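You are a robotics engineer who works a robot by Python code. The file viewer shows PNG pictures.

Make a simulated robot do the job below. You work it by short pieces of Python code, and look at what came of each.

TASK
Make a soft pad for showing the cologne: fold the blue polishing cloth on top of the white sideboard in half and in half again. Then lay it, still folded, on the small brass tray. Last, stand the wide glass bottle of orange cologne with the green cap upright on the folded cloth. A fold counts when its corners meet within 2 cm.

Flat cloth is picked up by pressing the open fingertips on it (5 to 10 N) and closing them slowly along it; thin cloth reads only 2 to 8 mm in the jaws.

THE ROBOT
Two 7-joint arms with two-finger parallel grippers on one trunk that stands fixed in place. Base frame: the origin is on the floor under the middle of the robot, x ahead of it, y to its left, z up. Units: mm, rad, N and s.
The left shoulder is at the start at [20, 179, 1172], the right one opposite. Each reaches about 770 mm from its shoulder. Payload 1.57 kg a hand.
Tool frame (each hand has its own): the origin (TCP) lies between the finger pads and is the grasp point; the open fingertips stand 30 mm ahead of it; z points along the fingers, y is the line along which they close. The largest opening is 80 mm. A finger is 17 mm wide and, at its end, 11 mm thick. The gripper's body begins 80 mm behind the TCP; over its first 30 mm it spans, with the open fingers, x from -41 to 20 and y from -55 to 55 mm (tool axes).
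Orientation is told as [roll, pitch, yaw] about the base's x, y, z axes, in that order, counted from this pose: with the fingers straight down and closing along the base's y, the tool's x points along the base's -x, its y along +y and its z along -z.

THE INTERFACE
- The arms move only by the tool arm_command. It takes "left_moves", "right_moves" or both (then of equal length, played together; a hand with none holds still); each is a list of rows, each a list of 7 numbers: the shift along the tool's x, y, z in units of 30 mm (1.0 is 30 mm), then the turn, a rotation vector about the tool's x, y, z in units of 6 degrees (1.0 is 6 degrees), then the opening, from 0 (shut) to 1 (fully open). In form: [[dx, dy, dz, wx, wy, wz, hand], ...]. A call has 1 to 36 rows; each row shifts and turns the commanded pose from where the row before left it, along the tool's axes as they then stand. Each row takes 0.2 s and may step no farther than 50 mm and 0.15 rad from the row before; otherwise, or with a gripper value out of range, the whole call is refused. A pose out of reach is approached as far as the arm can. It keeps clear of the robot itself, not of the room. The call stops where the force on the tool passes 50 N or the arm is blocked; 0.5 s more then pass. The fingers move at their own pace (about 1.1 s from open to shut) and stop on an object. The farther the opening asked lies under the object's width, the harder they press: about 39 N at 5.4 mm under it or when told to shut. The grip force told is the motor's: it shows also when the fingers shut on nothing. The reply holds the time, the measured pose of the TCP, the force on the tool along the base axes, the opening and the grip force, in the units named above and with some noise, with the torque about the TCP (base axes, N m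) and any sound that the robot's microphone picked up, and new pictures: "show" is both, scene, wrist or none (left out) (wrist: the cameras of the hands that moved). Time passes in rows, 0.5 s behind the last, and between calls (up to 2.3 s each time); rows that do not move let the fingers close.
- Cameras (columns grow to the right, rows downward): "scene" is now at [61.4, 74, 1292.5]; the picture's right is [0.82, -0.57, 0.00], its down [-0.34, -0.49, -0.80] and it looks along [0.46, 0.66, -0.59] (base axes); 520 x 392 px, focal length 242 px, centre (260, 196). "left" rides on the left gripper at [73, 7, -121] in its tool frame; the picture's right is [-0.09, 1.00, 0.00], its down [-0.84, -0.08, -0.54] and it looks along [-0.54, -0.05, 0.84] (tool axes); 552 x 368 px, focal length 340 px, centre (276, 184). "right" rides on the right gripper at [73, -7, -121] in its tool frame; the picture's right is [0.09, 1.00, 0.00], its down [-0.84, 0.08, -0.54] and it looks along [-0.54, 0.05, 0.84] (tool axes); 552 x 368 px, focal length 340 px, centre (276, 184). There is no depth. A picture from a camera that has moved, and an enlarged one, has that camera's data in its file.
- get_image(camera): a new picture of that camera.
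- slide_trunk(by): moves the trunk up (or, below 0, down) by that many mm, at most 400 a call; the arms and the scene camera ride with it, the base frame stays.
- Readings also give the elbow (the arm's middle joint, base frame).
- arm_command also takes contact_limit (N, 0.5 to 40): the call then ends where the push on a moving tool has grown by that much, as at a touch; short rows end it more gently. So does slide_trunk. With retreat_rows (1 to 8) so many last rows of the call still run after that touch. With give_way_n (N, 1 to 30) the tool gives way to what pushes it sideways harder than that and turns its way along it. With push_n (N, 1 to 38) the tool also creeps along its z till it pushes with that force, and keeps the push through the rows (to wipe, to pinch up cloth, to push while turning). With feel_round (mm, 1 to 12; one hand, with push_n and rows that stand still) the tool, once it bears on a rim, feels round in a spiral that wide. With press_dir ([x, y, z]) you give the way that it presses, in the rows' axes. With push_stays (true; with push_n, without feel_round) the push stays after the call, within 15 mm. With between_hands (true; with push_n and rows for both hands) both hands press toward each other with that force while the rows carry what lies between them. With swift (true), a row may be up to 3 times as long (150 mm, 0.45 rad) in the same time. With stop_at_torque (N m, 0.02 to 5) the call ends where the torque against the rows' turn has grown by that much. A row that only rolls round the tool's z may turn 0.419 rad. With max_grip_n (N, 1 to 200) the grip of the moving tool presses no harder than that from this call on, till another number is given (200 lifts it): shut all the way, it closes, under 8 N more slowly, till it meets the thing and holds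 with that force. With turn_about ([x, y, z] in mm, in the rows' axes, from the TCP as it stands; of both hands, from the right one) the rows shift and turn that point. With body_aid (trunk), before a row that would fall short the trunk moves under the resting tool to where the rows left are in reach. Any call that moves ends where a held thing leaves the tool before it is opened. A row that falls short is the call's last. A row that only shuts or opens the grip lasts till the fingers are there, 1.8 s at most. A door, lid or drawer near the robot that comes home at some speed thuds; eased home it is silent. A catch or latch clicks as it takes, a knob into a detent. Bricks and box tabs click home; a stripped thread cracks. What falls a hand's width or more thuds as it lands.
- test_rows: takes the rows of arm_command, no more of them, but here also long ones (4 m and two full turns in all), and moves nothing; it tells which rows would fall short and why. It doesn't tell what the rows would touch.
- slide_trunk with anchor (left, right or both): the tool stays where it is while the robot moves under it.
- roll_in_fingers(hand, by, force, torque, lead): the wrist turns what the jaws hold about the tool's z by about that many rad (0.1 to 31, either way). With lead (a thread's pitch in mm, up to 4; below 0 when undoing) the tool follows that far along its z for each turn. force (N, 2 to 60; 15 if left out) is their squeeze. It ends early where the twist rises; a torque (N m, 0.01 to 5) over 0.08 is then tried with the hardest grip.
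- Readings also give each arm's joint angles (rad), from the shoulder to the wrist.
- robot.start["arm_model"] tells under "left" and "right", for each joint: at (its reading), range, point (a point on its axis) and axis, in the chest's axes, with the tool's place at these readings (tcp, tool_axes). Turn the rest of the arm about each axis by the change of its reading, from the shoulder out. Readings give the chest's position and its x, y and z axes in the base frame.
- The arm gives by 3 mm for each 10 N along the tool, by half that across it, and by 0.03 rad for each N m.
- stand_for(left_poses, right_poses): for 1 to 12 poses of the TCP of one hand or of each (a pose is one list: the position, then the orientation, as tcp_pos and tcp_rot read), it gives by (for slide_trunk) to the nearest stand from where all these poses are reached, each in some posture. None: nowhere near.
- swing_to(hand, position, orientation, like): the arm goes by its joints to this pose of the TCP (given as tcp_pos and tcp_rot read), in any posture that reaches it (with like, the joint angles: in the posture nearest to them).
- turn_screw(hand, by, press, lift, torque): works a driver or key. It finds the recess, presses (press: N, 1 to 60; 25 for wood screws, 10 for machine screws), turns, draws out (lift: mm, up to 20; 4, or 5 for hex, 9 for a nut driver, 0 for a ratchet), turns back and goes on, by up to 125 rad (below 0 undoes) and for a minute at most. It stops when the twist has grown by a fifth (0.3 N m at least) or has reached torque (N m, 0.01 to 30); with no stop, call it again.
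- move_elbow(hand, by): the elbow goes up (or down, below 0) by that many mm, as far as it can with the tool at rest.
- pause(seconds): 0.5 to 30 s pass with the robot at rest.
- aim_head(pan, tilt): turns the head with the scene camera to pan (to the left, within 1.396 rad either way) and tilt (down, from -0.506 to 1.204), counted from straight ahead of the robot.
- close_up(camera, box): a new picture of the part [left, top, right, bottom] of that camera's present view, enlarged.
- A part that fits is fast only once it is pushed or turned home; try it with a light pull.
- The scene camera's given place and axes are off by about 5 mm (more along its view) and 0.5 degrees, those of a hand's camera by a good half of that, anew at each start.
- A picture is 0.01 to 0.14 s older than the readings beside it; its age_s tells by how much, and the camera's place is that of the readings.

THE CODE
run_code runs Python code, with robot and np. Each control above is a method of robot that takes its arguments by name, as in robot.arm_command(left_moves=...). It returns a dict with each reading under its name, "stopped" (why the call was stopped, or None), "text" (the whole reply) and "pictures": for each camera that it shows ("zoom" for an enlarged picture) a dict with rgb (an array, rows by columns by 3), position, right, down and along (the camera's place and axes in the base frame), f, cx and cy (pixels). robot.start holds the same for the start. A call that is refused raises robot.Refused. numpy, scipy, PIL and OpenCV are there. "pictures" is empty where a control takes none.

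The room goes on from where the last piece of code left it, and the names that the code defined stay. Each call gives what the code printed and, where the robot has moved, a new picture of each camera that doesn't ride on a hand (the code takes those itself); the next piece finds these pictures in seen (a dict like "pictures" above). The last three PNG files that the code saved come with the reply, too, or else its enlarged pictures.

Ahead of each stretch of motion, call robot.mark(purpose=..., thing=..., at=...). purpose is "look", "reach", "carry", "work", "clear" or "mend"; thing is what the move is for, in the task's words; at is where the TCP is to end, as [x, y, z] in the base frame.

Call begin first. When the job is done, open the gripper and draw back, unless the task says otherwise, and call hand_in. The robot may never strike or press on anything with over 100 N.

Request:
begin()

```text
The code runs in /workdir/runs/start0.
time: 0.0
left_tcp_pos: [342.9, 407.2, 1080.5]
left_tcp_rot: [0.0, -0.001, -0.001]
left_wrist_force: [0.4, 0.2, 0.1]
left_wrist_torque: [0.0, -0.01, 0.01]
left_finger_gap: 79.8
left_gripper_force: 0.1
left_joint angles: [-0.248, 1.962, 0.312, 1.695, 1.953, -1.566, 0.234]
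left_elbow: [71.6, 444.9, 1282.6]
right_tcp_pos: [398.6, 29.6, 1045.7]
right_tcp_rot: [0.001, 0.001, 0.001]
right_wrist_force: [-0.2, -0.5, 0.5]
right_wrist_torque: [0.02, 0.03, 0.06]
right_finger_gap: 80.0
right_gripper_force: 0.0
right_joint angles: [1.546, 0.206, -1.255, 1.543, -1.604, 1.883, -1.813]
right_elbow: [309.1, -211.8, 1175.4]
trunk travel left (down, up): [-225.0, 345.0]
chest position: [-1.3, -0.4, 1171.6]
chest axes: [[1.0, 0.0, 0.0], [0.0, 1.0, 0.0], [0.0, 0.0, 1.0]]
head pan, tilt: [0.963, 0.637]
at 0 s; pictures: scene
```

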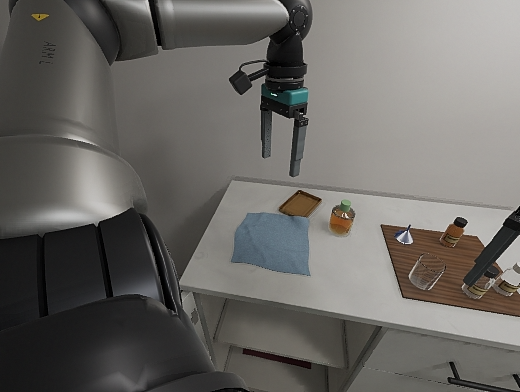

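```python
from PIL import Image
import json
print(robot.start.keys())
print(robot.start['arm_model'])
def sv(p,name,scale=1):
    im=Image.fromarray(p['rgb'].astype(np.uint8))
    if scale!=1: im=im.resize((int(im.width*scale),int(im.height*scale)),Image.LANCZOS)
    im.save(name)
def info(p): print({k:(np.round(v,4).tolist() if k!='rgb' else v.shape) for k,v in p.items()})
S0=robot.start['pictures']['scene']; info(S0)
z=robot.close_up(camera='scene',box=[210,160,390,300]); Z0=z['pictures']['zoom']; info(Z0); sv(Z0,'z0.png')
L0=robot.get_image(camera='left')['pictures']['left']; info(L0); sv(L0,'l0.png',1.6)
R0=robot.get_image(camera='right')['pictures']['right']; info(R0); sv(R0,'r0.png',1.6)
```

```text
dict_keys(['stopped', 'text', 'time', 'left_tcp_pos', 'left_tcp_rot', 'left_wrist_force', 'left_wrist_torque', 'left_finger_gap', 'left_gripper_force', 'left_joint angles', 'left_elbow', 'right_tcp_pos', 'right_tcp_rot', 'right_wrist_force', 'right_wrist_torque', 'right_finger_gap', 'right_gripper_force', 'right_joint angles', 'right_elbow', 'trunk travel left (down, up)', 'chest position', 'chest axes', 'head pan, tilt', 'pictures', 'arm_model'])
{'left': {'at': [-0.24749, 1.96245, 0.31172, 1.69541, 1.95215, -1.56591, 0.23353], 'range': [[-1.15192, 2.96706], [-0.40143, 2.56563], [-2.56563, 2.56563], [0.03491, 2.51327], [-2.86234, 2.86234], [-2.00713, 2.00713], [-3.00197, 3.00197]], 'point': [[20.0, 113.2, 0.0], [20.0, 179.2, 0.0], [28.2, 260.0, 32.3], [75.3, 445.1, 109.0], [165.1, 450.7, 119.1], [343.0, 408.5, 118.2], [343.0, 408.5, 63.2]], 'axis': [[0.0, -1.0, 0.0], [0.9695, 0.0, -0.245], [-0.0935, -0.9243, -0.3701], [0.0817, 0.3634, -0.9281], [-0.9729, 0.231, 0.0048], [-0.231, -0.9729, -0.0002], [-0.0002, -0.0002, 1.0]], 'slides': [False, False, False, False, False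, False, False], 'tcp': [343.0, 408.5, -91.8], 'tool_axes': [[-1.0, -0.0003, -0.0002], [-0.0003, 1.0, 0.0002], [0.0002, 0.0002, -1.0]]}, 'right': {'at': [1.54689, 0.20595, -1.25419, 1.54322, -1.60431, 1.88234, -1.81305], 'range': [[-1.15192, 2.96706], [-0.40143, 2.56563], [-2.56563, 2.56563], [0.03491, 2.51327], [-2.86234, 2.86234], [-2.00713, 2.00713], [-3.00197, 3.00197]], 'point': [[20.0, -113.2, 0.0], [20.0, -179.2, 0.0], [105.5, -197.1, -2.0], [310.7, -212.4, 1.9], [357.9, -139.5, 27.3], [399.7, 29.5, 83.2], [399.6, 29.4, 28.2]], 'axis': [[0.0, -1.0, 0.0], [-0.0239, 0.0, -0.9997], [0.9786, -0.2045, -0.0234], [-0.0409, -0.3048, 0.9515], [0.2286, 0.9242, 0.3059], [-0.9708, 0.2401, 0.0], [-0.0002, -0.0007, -1.0]], 'slides': [False, False, False, False, False, False, False], 'tcp': [399.6, 29.3, -126.8], 'tool_axes': [[-1.0, 0.0002, 0.0002], [0.0002, 1.0, -0.0007], [-0.0002, -0.0007, -1.0]]}}
{'position': [61.4, 74.0, 1292.5], 'right': [0.8214, -0.5704, 0.0], 'down': [-0.3391, -0.4884, -0.804], 'along': [0.4586, 0.6604, -0.5946], 'f': 242.5, 'cx': 260.0, 'cy': 196.0, 'age_s': 0.017, 'rgb': (392, 520, 3)}
{'position': [61.4, 74.0, 1292.5], 'right': [0.8214, -0.5704, 0.0], 'down': [-0.3391, -0.4884, -0.804], 'along': [0.4586, 0.6604, -0.5946], 'f': 679.1, 'cx': 148.0, 'cy': 100.8, 'age_s': 0.017, 'rgb': (392, 520, 3)}
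{'position': [269.8, 414.8, 1201.5], 'right': [0.0912, 0.9959, -0.0001], 'down': [0.8364, -0.0765, 0.5427], 'along': [0.5405, -0.0496, -0.8399], 'f': 340.4, 'cx': 276.0, 'cy': 184.0, 'age_s': 0.032, 'rgb': (368, 552, 3)}
{'position': [325.7, 21.0, 1166.3], 'right': [-0.0904, 0.9959, -0.0], 'down': [0.8367, 0.076, 0.5423], 'along': [0.5401, 0.049, -0.8401], 'f': 340.4, 'cx': 276.0, 'cy': 184.0, 'age_s': 0.025, 'rgb': (368, 552, 3)}
at 0 s; pictures: z0.png, l0.png, r0.png
```

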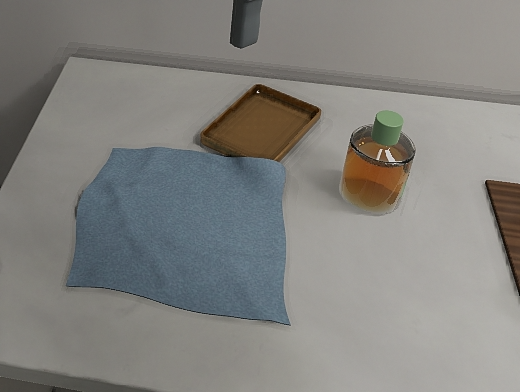

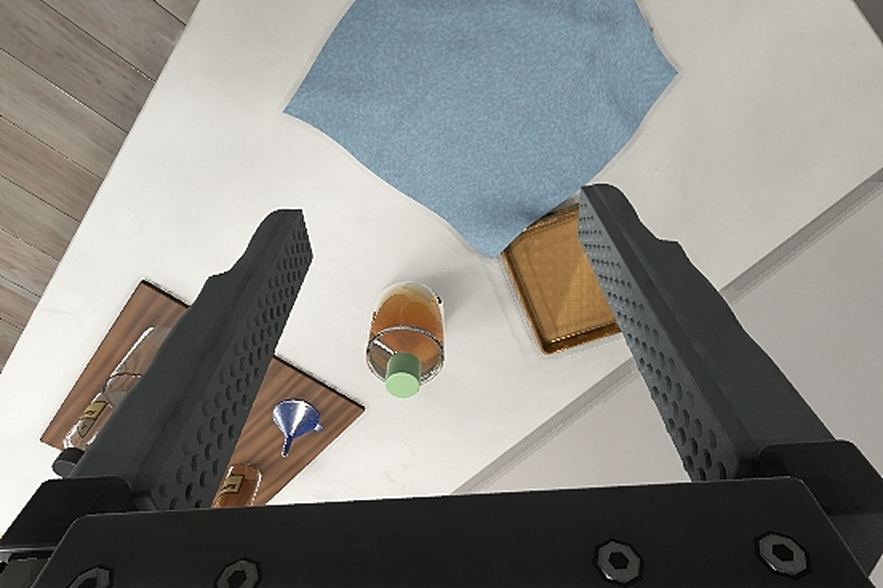

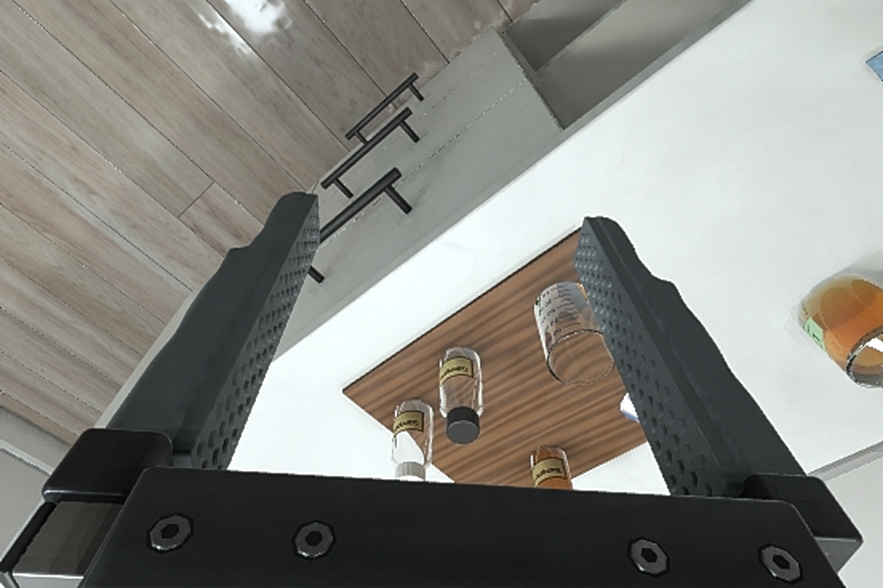

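```python
def ray(p,u,v):
    d=np.array(p['along'])+np.array(p['right'])*(u-p['cx'])/p['f']+np.array(p['down'])*(v-p['cy'])/p['f']
    return np.array(p['position'],float),d/np.linalg.norm(d)
def tri(*obs):
    A=np.zeros((3,3));b=np.zeros(3);rs=[]
    for p,u,v in obs:
        o,d=ray(p,u,v);M=np.eye(3)-np.outer(d,d);A+=M;b+=M@o;rs.append((o,M))
    x=np.linalg.solve(A,b)
    return np.round(x,1),[round(float(np.linalg.norm(M@(x-o))),1) for o,M in rs]
def onz(p,u,v,z):
    o,d=ray(p,u,v);return o+d*(z-o[2])/d[2]
def proj(p,X):
    r=np.array(X,float)-np.array(p['position']);a=r@np.array(p['along'])
    return np.array([p['cx']+p['f']*(r@np.array(p['right']))/a,p['cy']+p['f']*(r@np.array(p['down']))/a])
print(tri((Z0,291,325),(L0,284/1.6,111/1.6)))
print(tri((Z0,285,165),(L0,497/1.6,258/1.6)))
print(tri((Z0,112,149),(L0,678/1.6,72/1.6)))
print('cap',tri((Z0,389,119),(L0,403/1.6,383/1.6)))
print('board',tri((Z0,486,181),(L0,366/1.6,407/1.6)))
print('tray',tri((Z0,322,110),(L0,545/1.6,353/1.6)))
Z1=robot.close_up(camera='scene',box=[225,195,325,285])['pictures']['zoom']; sv(Z1,'z1.png',2)
Z2=robot.close_up(camera='scene',box=[270,180,370,250])['pictures']['zoom']; sv(Z2,'z2.png',2)
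Z3=robot.close_up(camera='left',box=[220,80,420,260])['pictures']['zoom']; sv(Z3,'z3.png',2)
for q in (Z1,Z2,Z3): info(q)
```

```text
(array([361. , 291.9, 797.7]), [0.6, 0.6])
(array([496.4, 440.8, 799.7]), [0.1, 0.1])
(array([360.2, 573.5, 795.8]), [0.9, 0.9])
cap (array([541.2, 361.2, 895.2]), [1.3, 1.3])
board (array([656.1, 302.6, 798.5]), [1.3, 1.3])
tray (array([595.6, 481.3, 806.9]), [1.0, 1.0])
{'position': [61.4, 74.0, 1292.5], 'right': [0.8214, -0.5704, 0.0], 'down': [-0.3391, -0.4884, -0.804], 'along': [0.4586, 0.6604, -0.5946], 'f': 1056.3, 'cx': 194.7, 'cy': 4.4, 'age_s': 0.017, 'rgb': (392, 520, 3)}
{'position': [61.4, 74.0, 1292.5], 'right': [0.8214, -0.5704, 0.0], 'down': [-0.3391, -0.4884, -0.804], 'along': [0.4586, 0.6604, -0.5946], 'f': 1261.1, 'cx': -52.0, 'cy': 97.2, 'age_s': 0.017, 'rgb': (392, 520, 3)}
{'position': [269.8, 414.8, 1201.5], 'right': [0.0912, 0.9959, -0.0001], 'down': [0.8364, -0.0765, 0.5427], 'along': [0.5405, -0.0496, -0.8399], 'f': 695.8, 'cx': 186.0, 'cy': 212.6, 'age_s': 0.032, 'rgb': (368, 552, 3)}
at 0 s; pictures: z1.png, z2.png, z3.png
```

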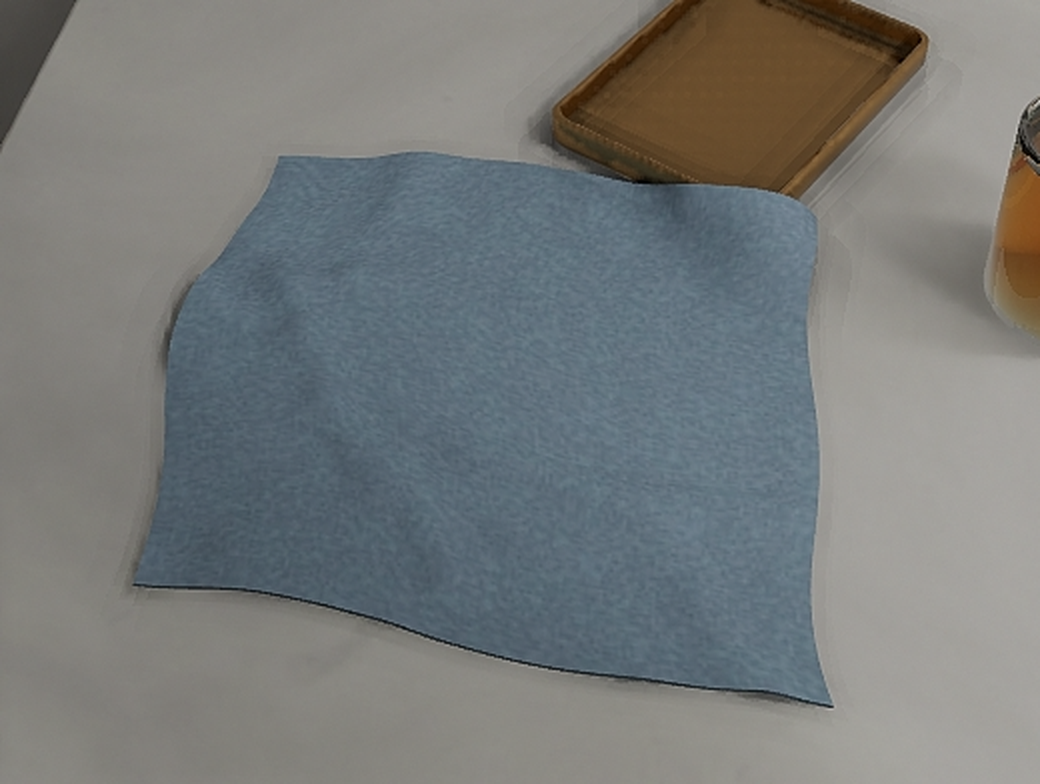

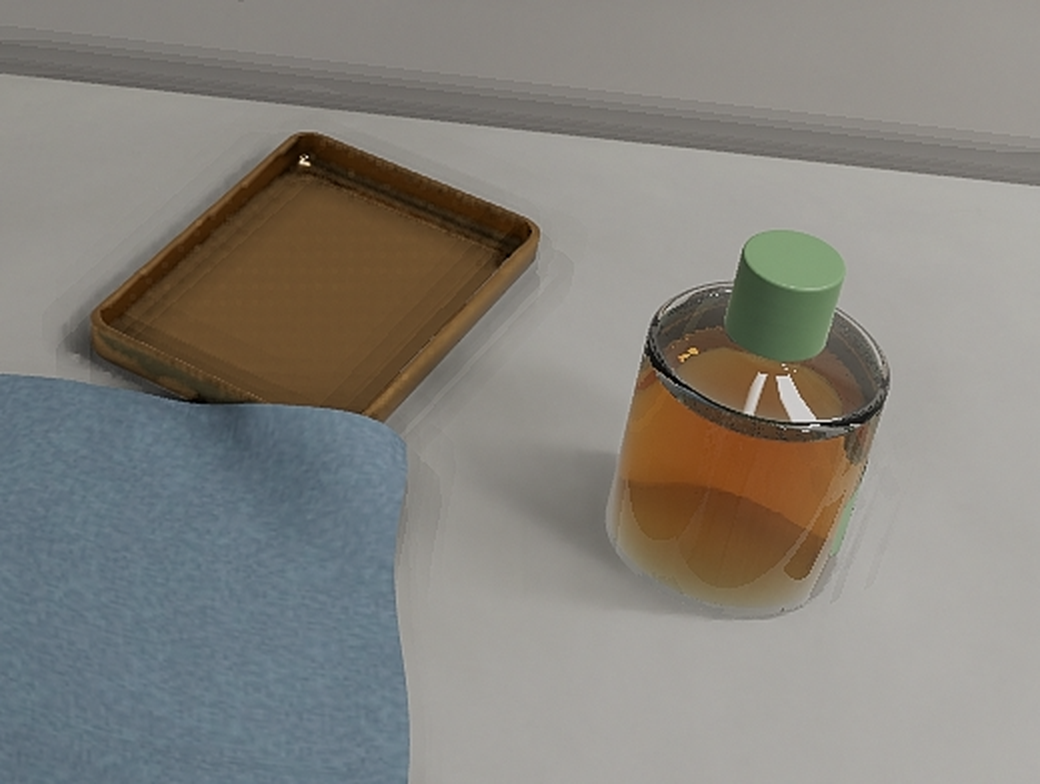

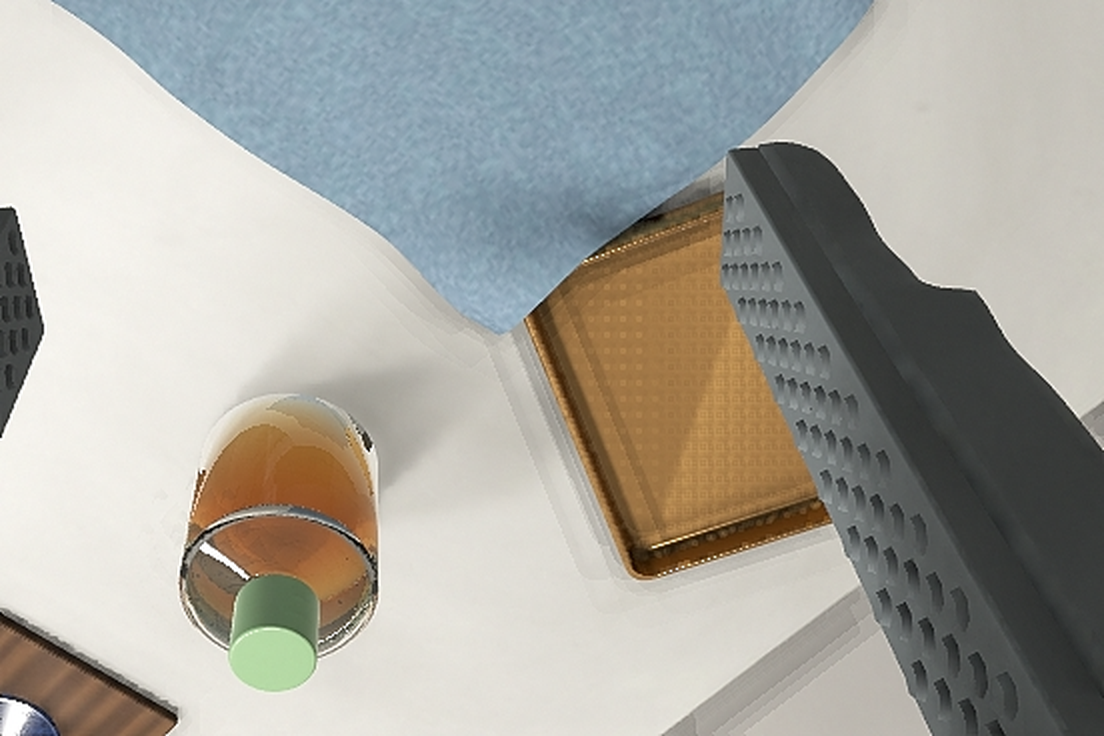

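```python
import cv2
def ortho(p,z,x0,x1,y0,y1,s=2.0,grid=50):
    # picture: up=+x, left=+y
    xs=np.arange(x1,x0,-1/s);ys=np.arange(y1,y0,-1/s)
    X,Y=np.meshgrid(xs,ys,indexing='ij')
    r=np.stack([X,Y,np.full_like(X,z)],-1)-np.array(p['position'])
    a=r@np.array(p['along'])
    u=p['cx']+p['f']*(r@np.array(p['right']))/a;v=p['cy']+p['f']*(r@np.array(p['down']))/a
    im=cv2.remap(p['rgb'].astype(np.uint8),(u-0.5).astype(np.float32),(v-0.5).astype(np.float32),cv2.INTER_CUBIC)
    im=np.ascontiguousarray(im)
    for gx in np.arange(np.ceil(x0/grid)*grid,x1,grid):
        yy=int((x1-gx)*s);cv2.line(im,(0,yy),(im.shape[1],yy),(255,255,0),1);cv2.putText(im,'x%d'%gx,(2,yy-2),0,0.4,(255,0,0),1)
    for gy in np.arange(np.ceil(y0/grid)*grid,y1,grid):
        xx=int((y1-gy)*s);cv2.line(im,(xx,0),(xx,im.shape[0]),(255,255,0),1);cv2.putText(im,'y%d'%gy,(xx+2,12),0,0.4,(255,0,0),1)
    return im
Z4=robot.close_up(camera='scene',box=[170,150,420,340])['pictures']['zoom']
Image.fromarray(ortho(Z4,796,130,700,170,720,1.7)).save('o1.png')
Image.fromarray(ortho(L0,796,130,700,170,720,1.7)).save('o2.png')
for n,(u,v) in dict(NL=(133,584),FL=(279,156),FR=(818,215),NR=(833,706)).items(): print(n,onz(Z1,u/2,v/2,797))
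for n,(u,v) in dict(a=(88,322),b=(305,127),c=(545,230)).items(): print(n,onz(Z2,u/2,v/2,807))
```

```text
NL [223.77295081 437.41507342 797.        ]
FL [359.97608718 573.73219132 797.        ]
FR [497.32278611 439.88466294 797.        ]
NR [360.54661402 292.63935036 797.        ]
a [446.5542677  526.63431286 807.        ]
b [570.40344989 566.14175288 807.        ]
c [594.35175247 480.00716825 807.        ]
at 0 s; pictures: o1.png, o2.png
```

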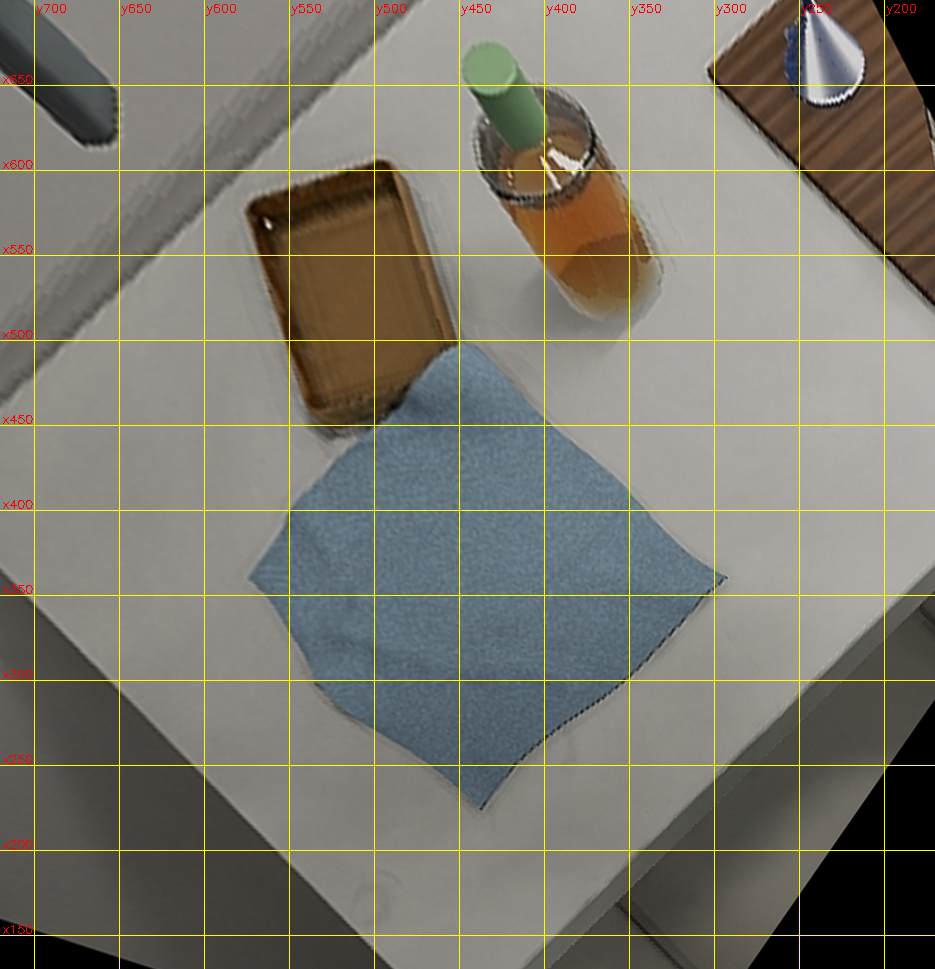

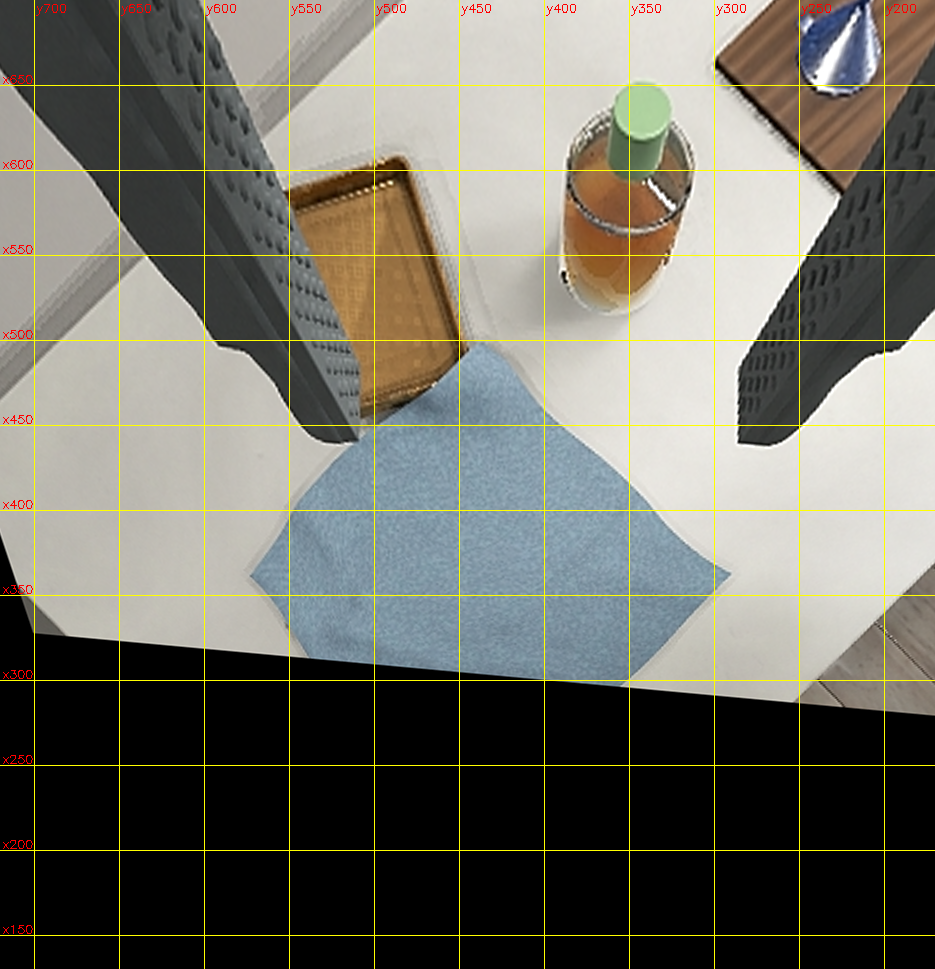

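```python
import time
a=robot.close_up(camera='scene',box=[226,205,276,270])['pictures']['zoom']; sv(a,'z1.png',2)
b=robot.close_up(camera='left',box=[330,0,450,120])['pictures']['zoom']; sv(b,'z2.png',2)
c=robot.close_up(camera='left',box=[170,20,350,170])['pictures']['zoom']; sv(c,'z3.png',2)
from scipy.spatial.transform import Rotation as Rot
R00=np.diag([-1.,1,-1])
def Rof(rpy): return Rot.from_euler('xyz',rpy).as_matrix()@R00
def rpyof(R): return Rot.from_matrix(R@R00.T).as_euler('xyz')
def mkR(zdir,ydir):
    z=np.array(zdir,float);z/=np.linalg.norm(z);y=np.array(ydir,float);y-=z*(y@z);y/=np.linalg.norm(y)
    return np.stack([np.cross(y,z),y,z],1)
U=np.array([0.697,-0.717,0]);V=np.array([0.717,0.697,0]);UP=np.array([0,0,1.])
def pose(p,R): return [float(x) for x in p]+[float(x) for x in rpyof(R)]
for nm,p in dict(NR=(360,320),NL=(252,437)).items():
  for t in (0,20,35,50):
    zd=-UP*np.cos(np.radians(t))+V*np.sin(np.radians(t))
    R=mkR(zd,-U)
    r=robot.stand_for(right_poses=[pose(np.array([*p,797])-30*zd,R)])
    print(nm,t,r['text'][:200])
```

```text
NR 0 by: None
NR 20 by: None
NR 35 by: -200.0
NR 50 by: -100.0
NL 0 by: None
NL 20 by: None
NL 35 by: None
NL 50 by: None
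at 0 s; pictures: scene, z1.png, z2.png, z3.png
```

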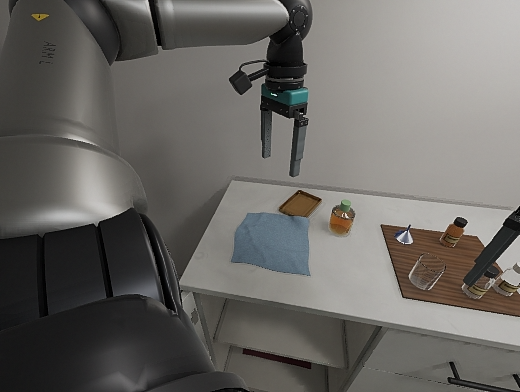

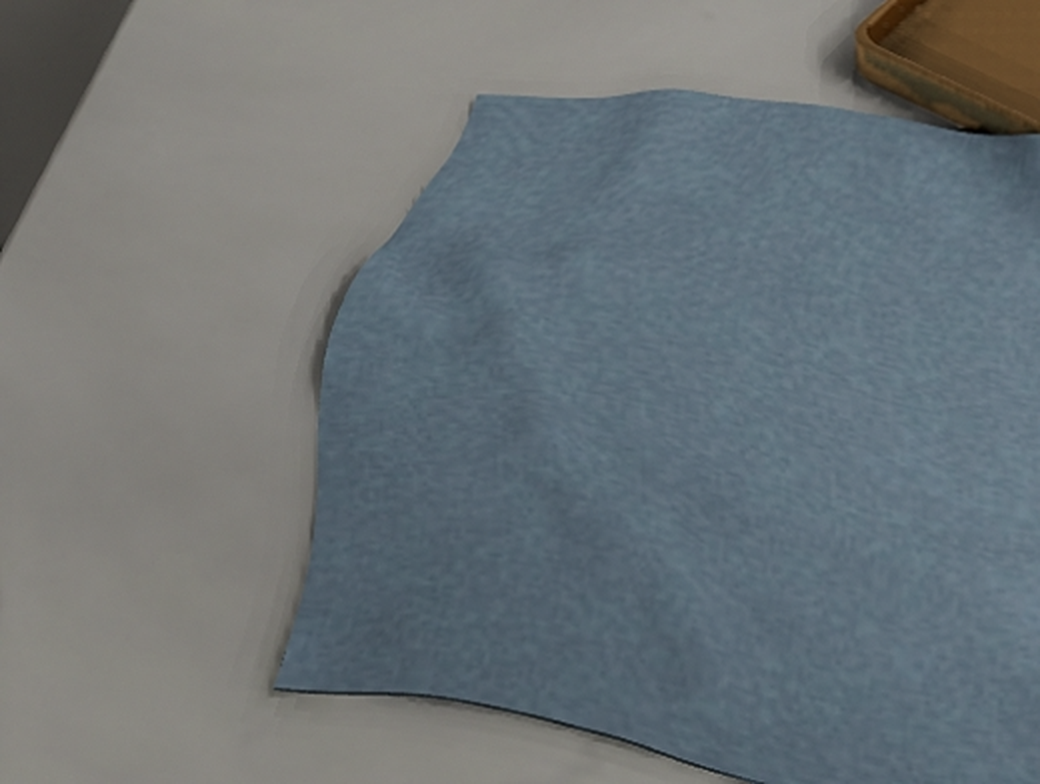

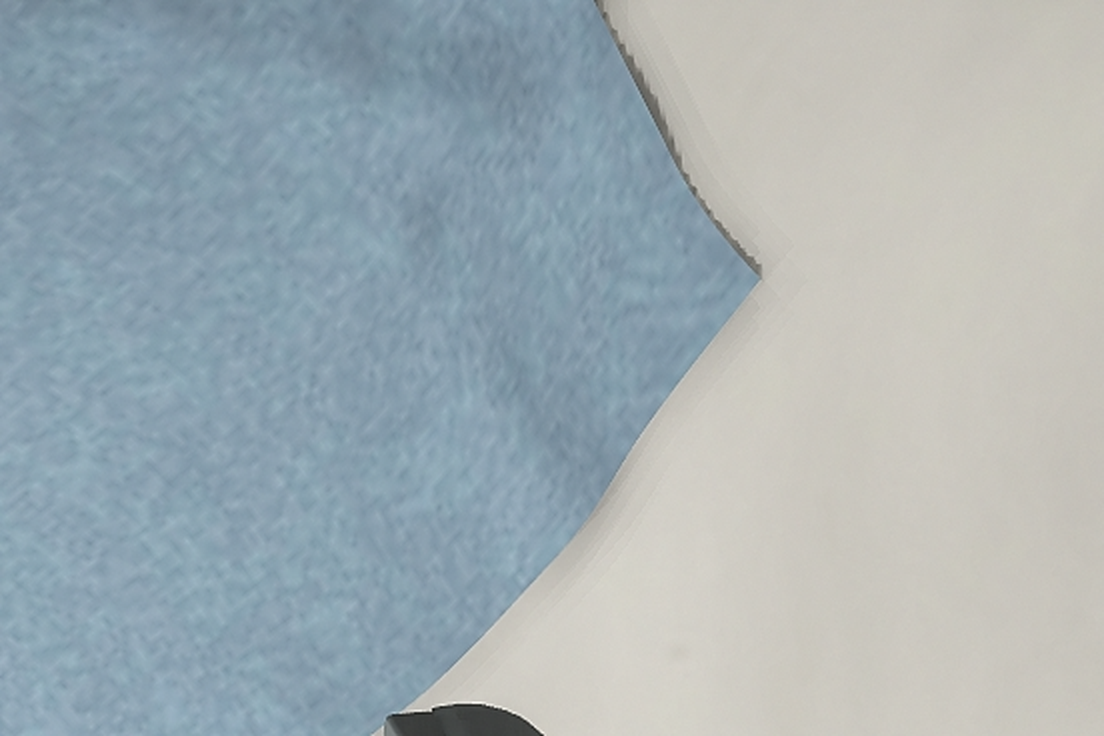

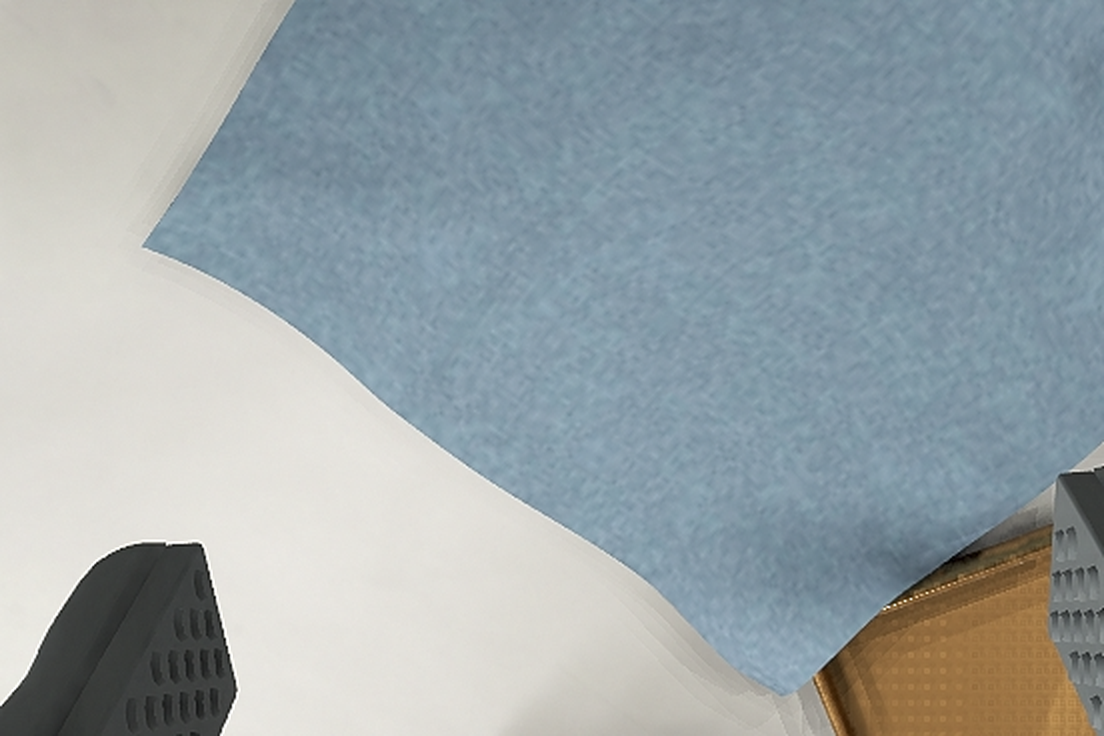

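```python
import shutil,os,importlib.util
print([ (m,importlib.util.find_spec(m) is not None) for m in ('numba','matplotlib','cffi')], shutil.which('gcc'),shutil.which('cc'),os.cpu_count())
def bluemask(p):
    im=cv2.GaussianBlur(p['rgb'].astype(np.float32),(0,0),0.8)
    m=((im[...,2]-im[...,0])>16).astype(np.uint8)
    n,lab,st,_=cv2.connectedComponentsWithStats(m)
    if n<2: return m
    return (lab==1+np.argmax(st[1:,4])).astype(np.uint8)
def contour(p):
    cs,_=cv2.findContours(bluemask(p),cv2.RETR_EXTERNAL,cv2.CHAIN_APPROX_NONE)
    return max(cs,key=len)[:,0,:]+0.5
ZL=robot.close_up(camera='left',box=[165,0,440,180])['pictures']['zoom']
C0=np.array([360,436,0.])
def uv(P): P=np.array(P)-C0; return np.stack([P@U,P@V],-1)
def plotuv(sets,name,s=3.5,half=140):
    im=np.full((int(2*half*s),int(2*half*s),3),255,np.uint8)
    for g in range(-half+0,half+1,20):
        k=int((g+half)*s);col=(150,150,150) if g%100==0 else (225,225,225)
        cv2.line(im,(k,0),(k,im.shape[0]),col,1);cv2.line(im,(0,k),(im.shape[1],k),col,1)
    for P,col in sets:
        for q in P: cv2.circle(im,(int((q[0]+half)*s),int((half-q[1])*s)),1,col,-1)
    Image.fromarray(im).save(name)
cA=np.array([onz(Z1,u,v,797) for u,v in contour(Z1)]);cB=np.array([onz(ZL,u,v,797) for u,v in contour(ZL)])
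plotuv([(uv(cA),(255,0,0)),(uv(cB),(0,0,255))],'c.png')
```

```text
[('numba', False), ('matplotlib', False), ('cffi', False)] None None 2
at 0 s; pictures: c.png
```

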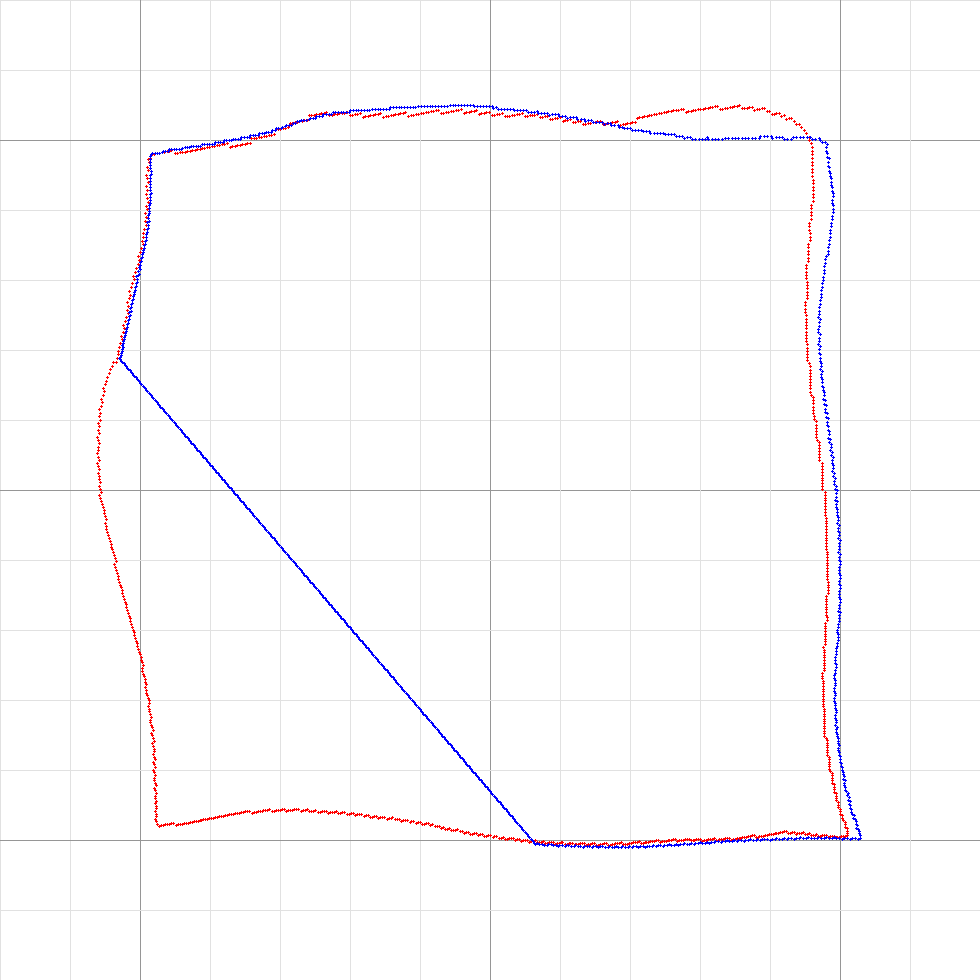

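```python
src=r'''
import numpy as np, scipy.sparse as sp, cv2
from scipy.spatial import cKDTree
from PIL import Image
G=9810.
def cross(a,b): return np.stack([a[:,1]*b[:,2]-a[:,2]*b[:,1],a[:,2]*b[:,0]-a[:,0]*b[:,2],a[:,0]*b[:,1]-a[:,1]*b[:,0]],1)
def dot(a,b): return np.einsum('ij,ij->i',a,b)
class Cloth:
    def __init__(s,N=11,L=200.,lg=15.,shear=1.,mu=0.5,muc=0.6,th=2.5,alt=False,dt=2.5e-4):
        s.N=N;s.h=h=L/(N-1);s.mu=mu;s.muc=muc;s.th=th;s.dt=dt
        g=np.linspace(-L/2,L/2,N);X,Y=np.meshgrid(g,g,indexing='ij')
        s.x0=np.stack([X.ravel(),Y.ravel(),np.zeros(N*N)],1);s.x=s.x0.copy();s.v=np.zeros_like(s.x)
        I=lambda i,j:i*N+j
        T=[];E=[];K=[]
        for i in range(N):
            for j in range(N):
                if i<N-1:E.append((I(i,j),I(i+1,j)));K.append(1)
                if j<N-1:E.append((I(i,j),I(i,j+1)));K.append(1)
                if i<N-1 and j<N-1:
                    a,b,c,d=I(i,j),I(i+1,j),I(i+1,j+1),I(i,j+1)
                    if alt and (i+j)%2: T+=[(a,b,d),(b,c,d)];E.append((b,d))
                    else: T+=[(a,b,c),(a,c,d)];E.append((a,c))
                    K.append(shear)
        s.T=T=np.array(T);s.E=E=np.array(E);s.k=np.array(K)*8e5
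        n=N*N;s.D=np.zeros((len(E),n));s.D[np.arange(len(E)),E[:,0]]=-1;s.D[np.arange(len(E)),E[:,1]]=1
        s.Dt=sp.csr_matrix(s.D.T);s.D=sp.csr_matrix(s.D);s.l0=np.linalg.norm(s.D@s.x0,axis=1)
        ed={}
        for t in T:
            for k in range(3): ed.setdefault(tuple(sorted((t[k],t[(k+1)%3]))),[]).append(t[(k+2)%3])
        Q=np.zeros((n,n))
        def cot(a,b): return a@b/np.linalg.norm(np.cross(a,b))
        for (a,b),o in ed.items():
            if len(o)<2: continue
            x0,x1,x2,x3=s.x0[[a,b,o[0],o[1]]];e0=x1-x0;e1=x2-x0;e2=x3-x0;e3=x2-x1;e4=x3-x1
            c1,c2,c3,c4=cot(e0,e1),cot(e0,e2),cot(-e0,e3),cot(-e0,e4)
            k=np.array([c3+c4,c1+c2,-c1-c3,-c2-c4]);idx=[a,b,o[0],o[1]]
            Q[np.ix_(idx,idx)]+=np.outer(k,k)/(h*h)
        s.Q=sp.csr_matrix(Q*lg**3*G/(h*h))
        # dense samples
        W=[];m=max(1,int(round(h/6)))
        M=(N-1)*m+1;s.M=M
        for a in range(M):
            for b in range(M):
                i=min(a//m,N-2);j=min(b//m,N-2);p=a/m-i;q=b/m-j;w=np.zeros(n)
                A,B,C,Dd=I(i,j),I(i+1,j),I(i+1,j+1),I(i,j+1)
                if alt and (i+j)%2:
                    if p+q<=1:w[[A,B,Dd]]=1-p-q,p,q
                    else:w[[C,B,Dd]]=p+q-1,1-q,1-p
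                elif p>=q:w[[A,B,C]]=1-p,p-q,q
                else:w[[A,Dd,C]]=1-q,q-p,p
                W.append(w)
        s.W=np.array(W);s.Ws=sp.csr_matrix(s.W)
        c0=s.x0[T].mean(1);s.far=np.linalg.norm(s.x0[:,None]-c0[None],axis=2)>1.0*h
        s.att=None;s.sign=np.zeros((n,len(T)));s.corn=[I(0,0),I(N-1,0),I(N-1,N-1),I(0,N-1)];s.pairs=None;s.c=0
    def upd(s):
        x=s.x;T=s.T;a=x[T[:,0]];e1=x[T[:,1]]-a;e2=x[T[:,2]]-a;nr=cross(e1,e2);nr/=np.linalg.norm(nr,axis=1)[:,None]
        c=a+(e1+e2)/3
        d2=(x*x).sum(1)[:,None]+(c*c).sum(1)[None]-2*x@c.T
        vi,ti=np.nonzero((d2<(0.8*s.h+s.th+2)**2)&s.far)
        r=x[vi]-a[ti];n=nr[ti];d=dot(r,n);E1=e1[ti];E2=e2[ti]
        a11=dot(E1,E1);a12=dot(E1,E2);a22=dot(E2,E2);b1=dot(r,E1);b2=dot(r,E2);det=a11*a22-a12*a12
        p=(b1*a22-b2*a12)/det;q=(b2*a11-b1*a12)/det
        ok=(p>-.08)&(q>-.08)&(p+q<1.08)&(abs(d)<s.th+3)
        vi,ti,p,q,d,n=vi[ok],ti[ok],p[ok],q[ok],d[ok],n[ok]
        sg=s.sign[vi,ti];sg=np.where(sg==0,np.sign(d),sg);s.sign[:]=0;s.sign[vi,ti]=sg
        if len(vi)==0: s.pairs=None;return
        m=len(vi);J=sp.csr_matrix((np.stack([np.ones(m),p+q-1,-p,-q],1).ravel(),np.column_stack([vi,T[ti]]).ravel(),np.arange(0,4*m+1,4)),shape=(m,len(x)))
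        s.pairs=(J,J.T.tocsr(),n*sg[:,None])
    def run(s,Tm,hand=None):
        dt=s.dt;n=int(Tm/dt)
        for it in range(n):
            if s.c%12==0: s.upd()
            s.c+=1
            x,v=s.x,s.v
            d=s.D@x;l=np.sqrt(dot(d,d));d/=l[:,None]
            f=s.k*((l-s.l0)+1.5e-4*dot(s.D@v,d))
            F=-(s.Dt@(d*f[:,None]))-s.Q@(x+2e-3*v)-12*v;F[:,2]-=G
            if s.pairs is not None:
                J,Jt,nn=s.pairs;pen=s.th-dot(J@x,nn);rv=J@v;vn=dot(rv,nn)
                fn=np.where(pen>0,np.maximum(1.5e5*pen-150*vn,0),0);vt=rv-nn*vn[:,None];sp_=np.sqrt(dot(vt,vt))+1e-9
                F+=Jt@(nn*fn[:,None]-vt*np.minimum(s.muc*fn/sp_,600)[:,None])
            if hand is not None:
                if it%4==0:
                    P,R,gap=hand(it/n)
                    if s.att is None or True:
                        if it%12==0:
                            q=(s.Ws@x-P)@R
                            near=np.nonzero((abs(q[:,0])<12)&(abs(q[:,1])<gap/2+14)&(q[:,2]<3))[0];Wn=s.W[near]
                if len(near):
                    q=(Wn@x-P)@R;ay=abs(q[:,1]);sy=np.sign(q[:,1])
                    pens=np.stack([8.5-abs(q[:,0]),ay-(gap/2-1),gap/2+11-ay,-q[:,2]],1);k=pens.argmin(1);pm=np.maximum(pens.min(1),0)
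                    fl=np.zeros_like(q);fl[:,0]=(k==0)*np.sign(q[:,0]);fl[:,1]=((k==2)*1.-(k==1))*sy;fl[:,2]=(k==3)
                    F+=Wn.T@((fl*(pm*1e5)[:,None])@R.T)
                if s.att is not None:
                    Wa,loc,sd=s.att;tg=P+(loc+np.outer(sd*gap/2,[0,1,0]))@R.T
                    F+=Wa.T@(2e5*(tg-Wa@x)-60*(Wa@v))
            v=v+dt*F
            dz=np.maximum(-(x[:,2]/dt+v[:,2]),0);v[:,2]+=dz
            sv=np.sqrt(v[:,0]**2+v[:,1]**2)+1e-12;v[:,:2]*=np.maximum(0,1-s.mu*dz/sv)[:,None]
            s.v=v;s.x=x+dt*v
    def grab(s,P,R,gap):
        q=(s.Ws@s.x-P)@R;ay=abs(q[:,1])
        i=np.nonzero((abs(q[:,0])<9)&(ay>gap/2-1)&(ay<gap/2+8))[0];sd=np.sign(q[i,1])
        s.att=(s.W[i],q[i]-np.outer(sd*gap/2,[0,1,0]),sd)
        mid=(s.x-P)@R;s.v[:,2]+=150*np.exp(-(mid[:,0]/40)**2-(mid[:,1]/(gap/2.5))**2)
        s.x[:,2]+=3*np.exp(-(mid[:,0]/40)**2-(mid[:,1]/(gap/2.5))**2)
    def draw(s,sz=200,az=0.5,el=0.7):
        im=np.full((sz,sz,3),235,np.uint8);r=np.array([np.cos(az),np.sin(az),0]);f=np.array([-np.sin(az)*np.cos(el),np.cos(az)*np.cos(el),-np.sin(el)]);u=np.cross(r,f)
        p=np.stack([s.x@r,-(s.x@u)],1)*sz/280+sz/2;T=s.T;n=cross(s.x[T[:,1]]-s.x[T[:,0]],s.x[T[:,2]]-s.x[T[:,0]]);n/=np.linalg.norm(n,axis=1)[:,None]
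        cz=s.x[T].mean(1)
        for t in np.argsort(cz[:,2]*5-(cz@f)*0.2):
            b=0.45+0.55*abs(n[t]@np.array([.4,-.3,.86]));col=np.array([90,140,220] if n[t]@f<0 else [230,150,80])*b
            pts=(p[T[t]]*16).astype(np.int32);cv2.fillConvexPoly(im,pts,col.tolist(),cv2.LINE_AA,4)
        for c in s.corn: cv2.circle(im,tuple(int(a) for a in p[c]),2,(255,0,0),-1)
        return im
def handR(tilt,mode,d):
    # d travel direction; tilt>0: fingers point back against the travel
    d=np.array(d,float);up=np.array([0,0,1.]);z=-up*np.cos(tilt)-d*np.sin(tilt);side=np.cross(up,d)
    y=side if mode=='par' else np.cross(z,side)
    return np.stack([np.cross(y,z),y,z],1)
def fold(c,start,end,mode='perp',gap=36,H=70,t0=0,t1=0.6,zend=10,g1=4,ims=None,Tc=2.0,shape=1.0):
    start=np.array(start,float);end=np.array(end,float);d=end-start;d[2]=0;d/=np.linalg.norm(d)
    R=handR(t0,mode,d);c.grab(start,R,gap)
    c.run(0.4,lambda a:(start,R,gap+(g1-gap)*a))
    if ims is not None: ims.append(c.draw())
    def path(a):
        a=a*a*(3-2*a)*0.5+a*0.5
        w=(1-np.cos(np.pi*a))/2
        P=start+(end-start)*w;P[2]=start[2]+(zend-start[2])*w+H*max(np.sin(np.pi*a),0)**shape
        return P,handR(t0+(t1-t0)*min(1,a*1.3),mode,d),g1
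    for k in range(4):
        c.run(Tc/4,lambda a:path((k+a)/4))
        if ims is not None: ims.append(c.draw())
    P,R,_=path(1);c.att=None
    c.run(0.3,lambda a:(P,R,g1+30*a));c.run(0.4,lambda a:(P-R[:,2]*50*a,R,g1+30));c.run(0.3)
    if ims is not None: ims.append(c.draw(az=0,el=1.55))
'''
open('mycloth.py','w').write(src)
import importlib,sys; sys.path.insert(0,os.getcwd())
import mycloth; importlib.reload(mycloth)
t=time.time();rows=[]
for mode,st,en in (('perp',(0,75,0.5),(0,-80,0)),('par',(0,90,0.5),(0,-90,0))):
    c=mycloth.Cloth(N=11,lg=15);ims=[]
    mycloth.fold(c,st,en,mode=mode,ims=ims);rows.append(np.hstack(ims))
    print(mode,np.round(c.x[c.corn],0).tolist(),time.time()-t)
Image.fromarray(np.vstack(rows)).save('sim.png')
```

```text
perp [[-98.0, -80.0, 0.0], [102.0, -76.0, 0.0], [99.0, -77.0, 5.0], [-100.0, -70.0, 6.0]] 5.863419055938721
par [[-87.0, -119.0, 0.0], [99.0, -105.0, 0.0], [74.0, -71.0, 7.0], [-3.0, -32.0, 0.0]] 11.342026948928833
at 0 s; pictures: sim.png
```

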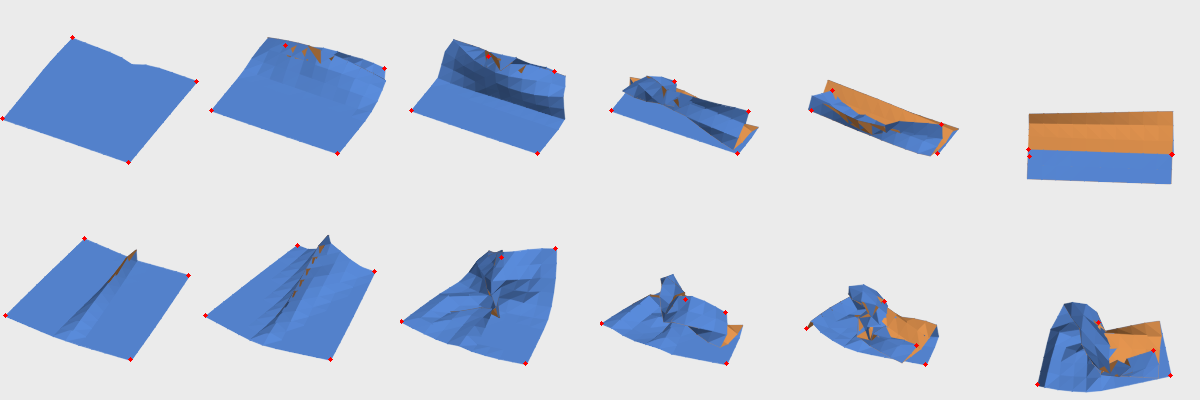

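```python
t=time.time();rows=[]
for N,lg,sh in ((11,15,1),(15,10,1),(15,15,1),(15,22,1),(15,15,0.01)):
    c=mycloth.Cloth(N=N,lg=lg,shear=sh);ims=[]
    mycloth.fold(c,(0,80,0.5),(0,-85,0),mode='perp',gap=30,ims=ims,H=65);rows.append(np.hstack(ims))
    print(N,lg,sh,np.round(c.x[c.corn],0).tolist(),round(time.time()-t))
Image.fromarray(np.vstack(rows)).save('sim.png')
```

```text
11 15 1 [[-99.0, -113.0, 0.0], [99.0, -86.0, 0.0], [95.0, -47.0, 5.0], [-53.0, -62.0, 7.0]] 6
15 10 1 [[-99.0, -91.0, 0.0], [101.0, -87.0, 0.0], [100.0, -89.0, 7.0], [-64.0, -38.0, 21.0]] 14
15 15 1 [[-99.0, -87.0, 0.0], [101.0, -84.0, 0.0], [101.0, -56.0, 5.0], [-66.0, -23.0, 4.0]] 22
15 22 1 [[-99.0, -85.0, 0.0], [101.0, -83.0, 0.0], [101.0, -55.0, 5.0], [-99.0, -56.0, 5.0]] 31
15 15 0.01 [[-100.0, -99.0, 0.0], [100.0, -97.0, 0.0], [103.0, -40.0, 5.0], [-46.0, -2.0, 0.0]] 39
at 0 s; pictures: sim.png
```

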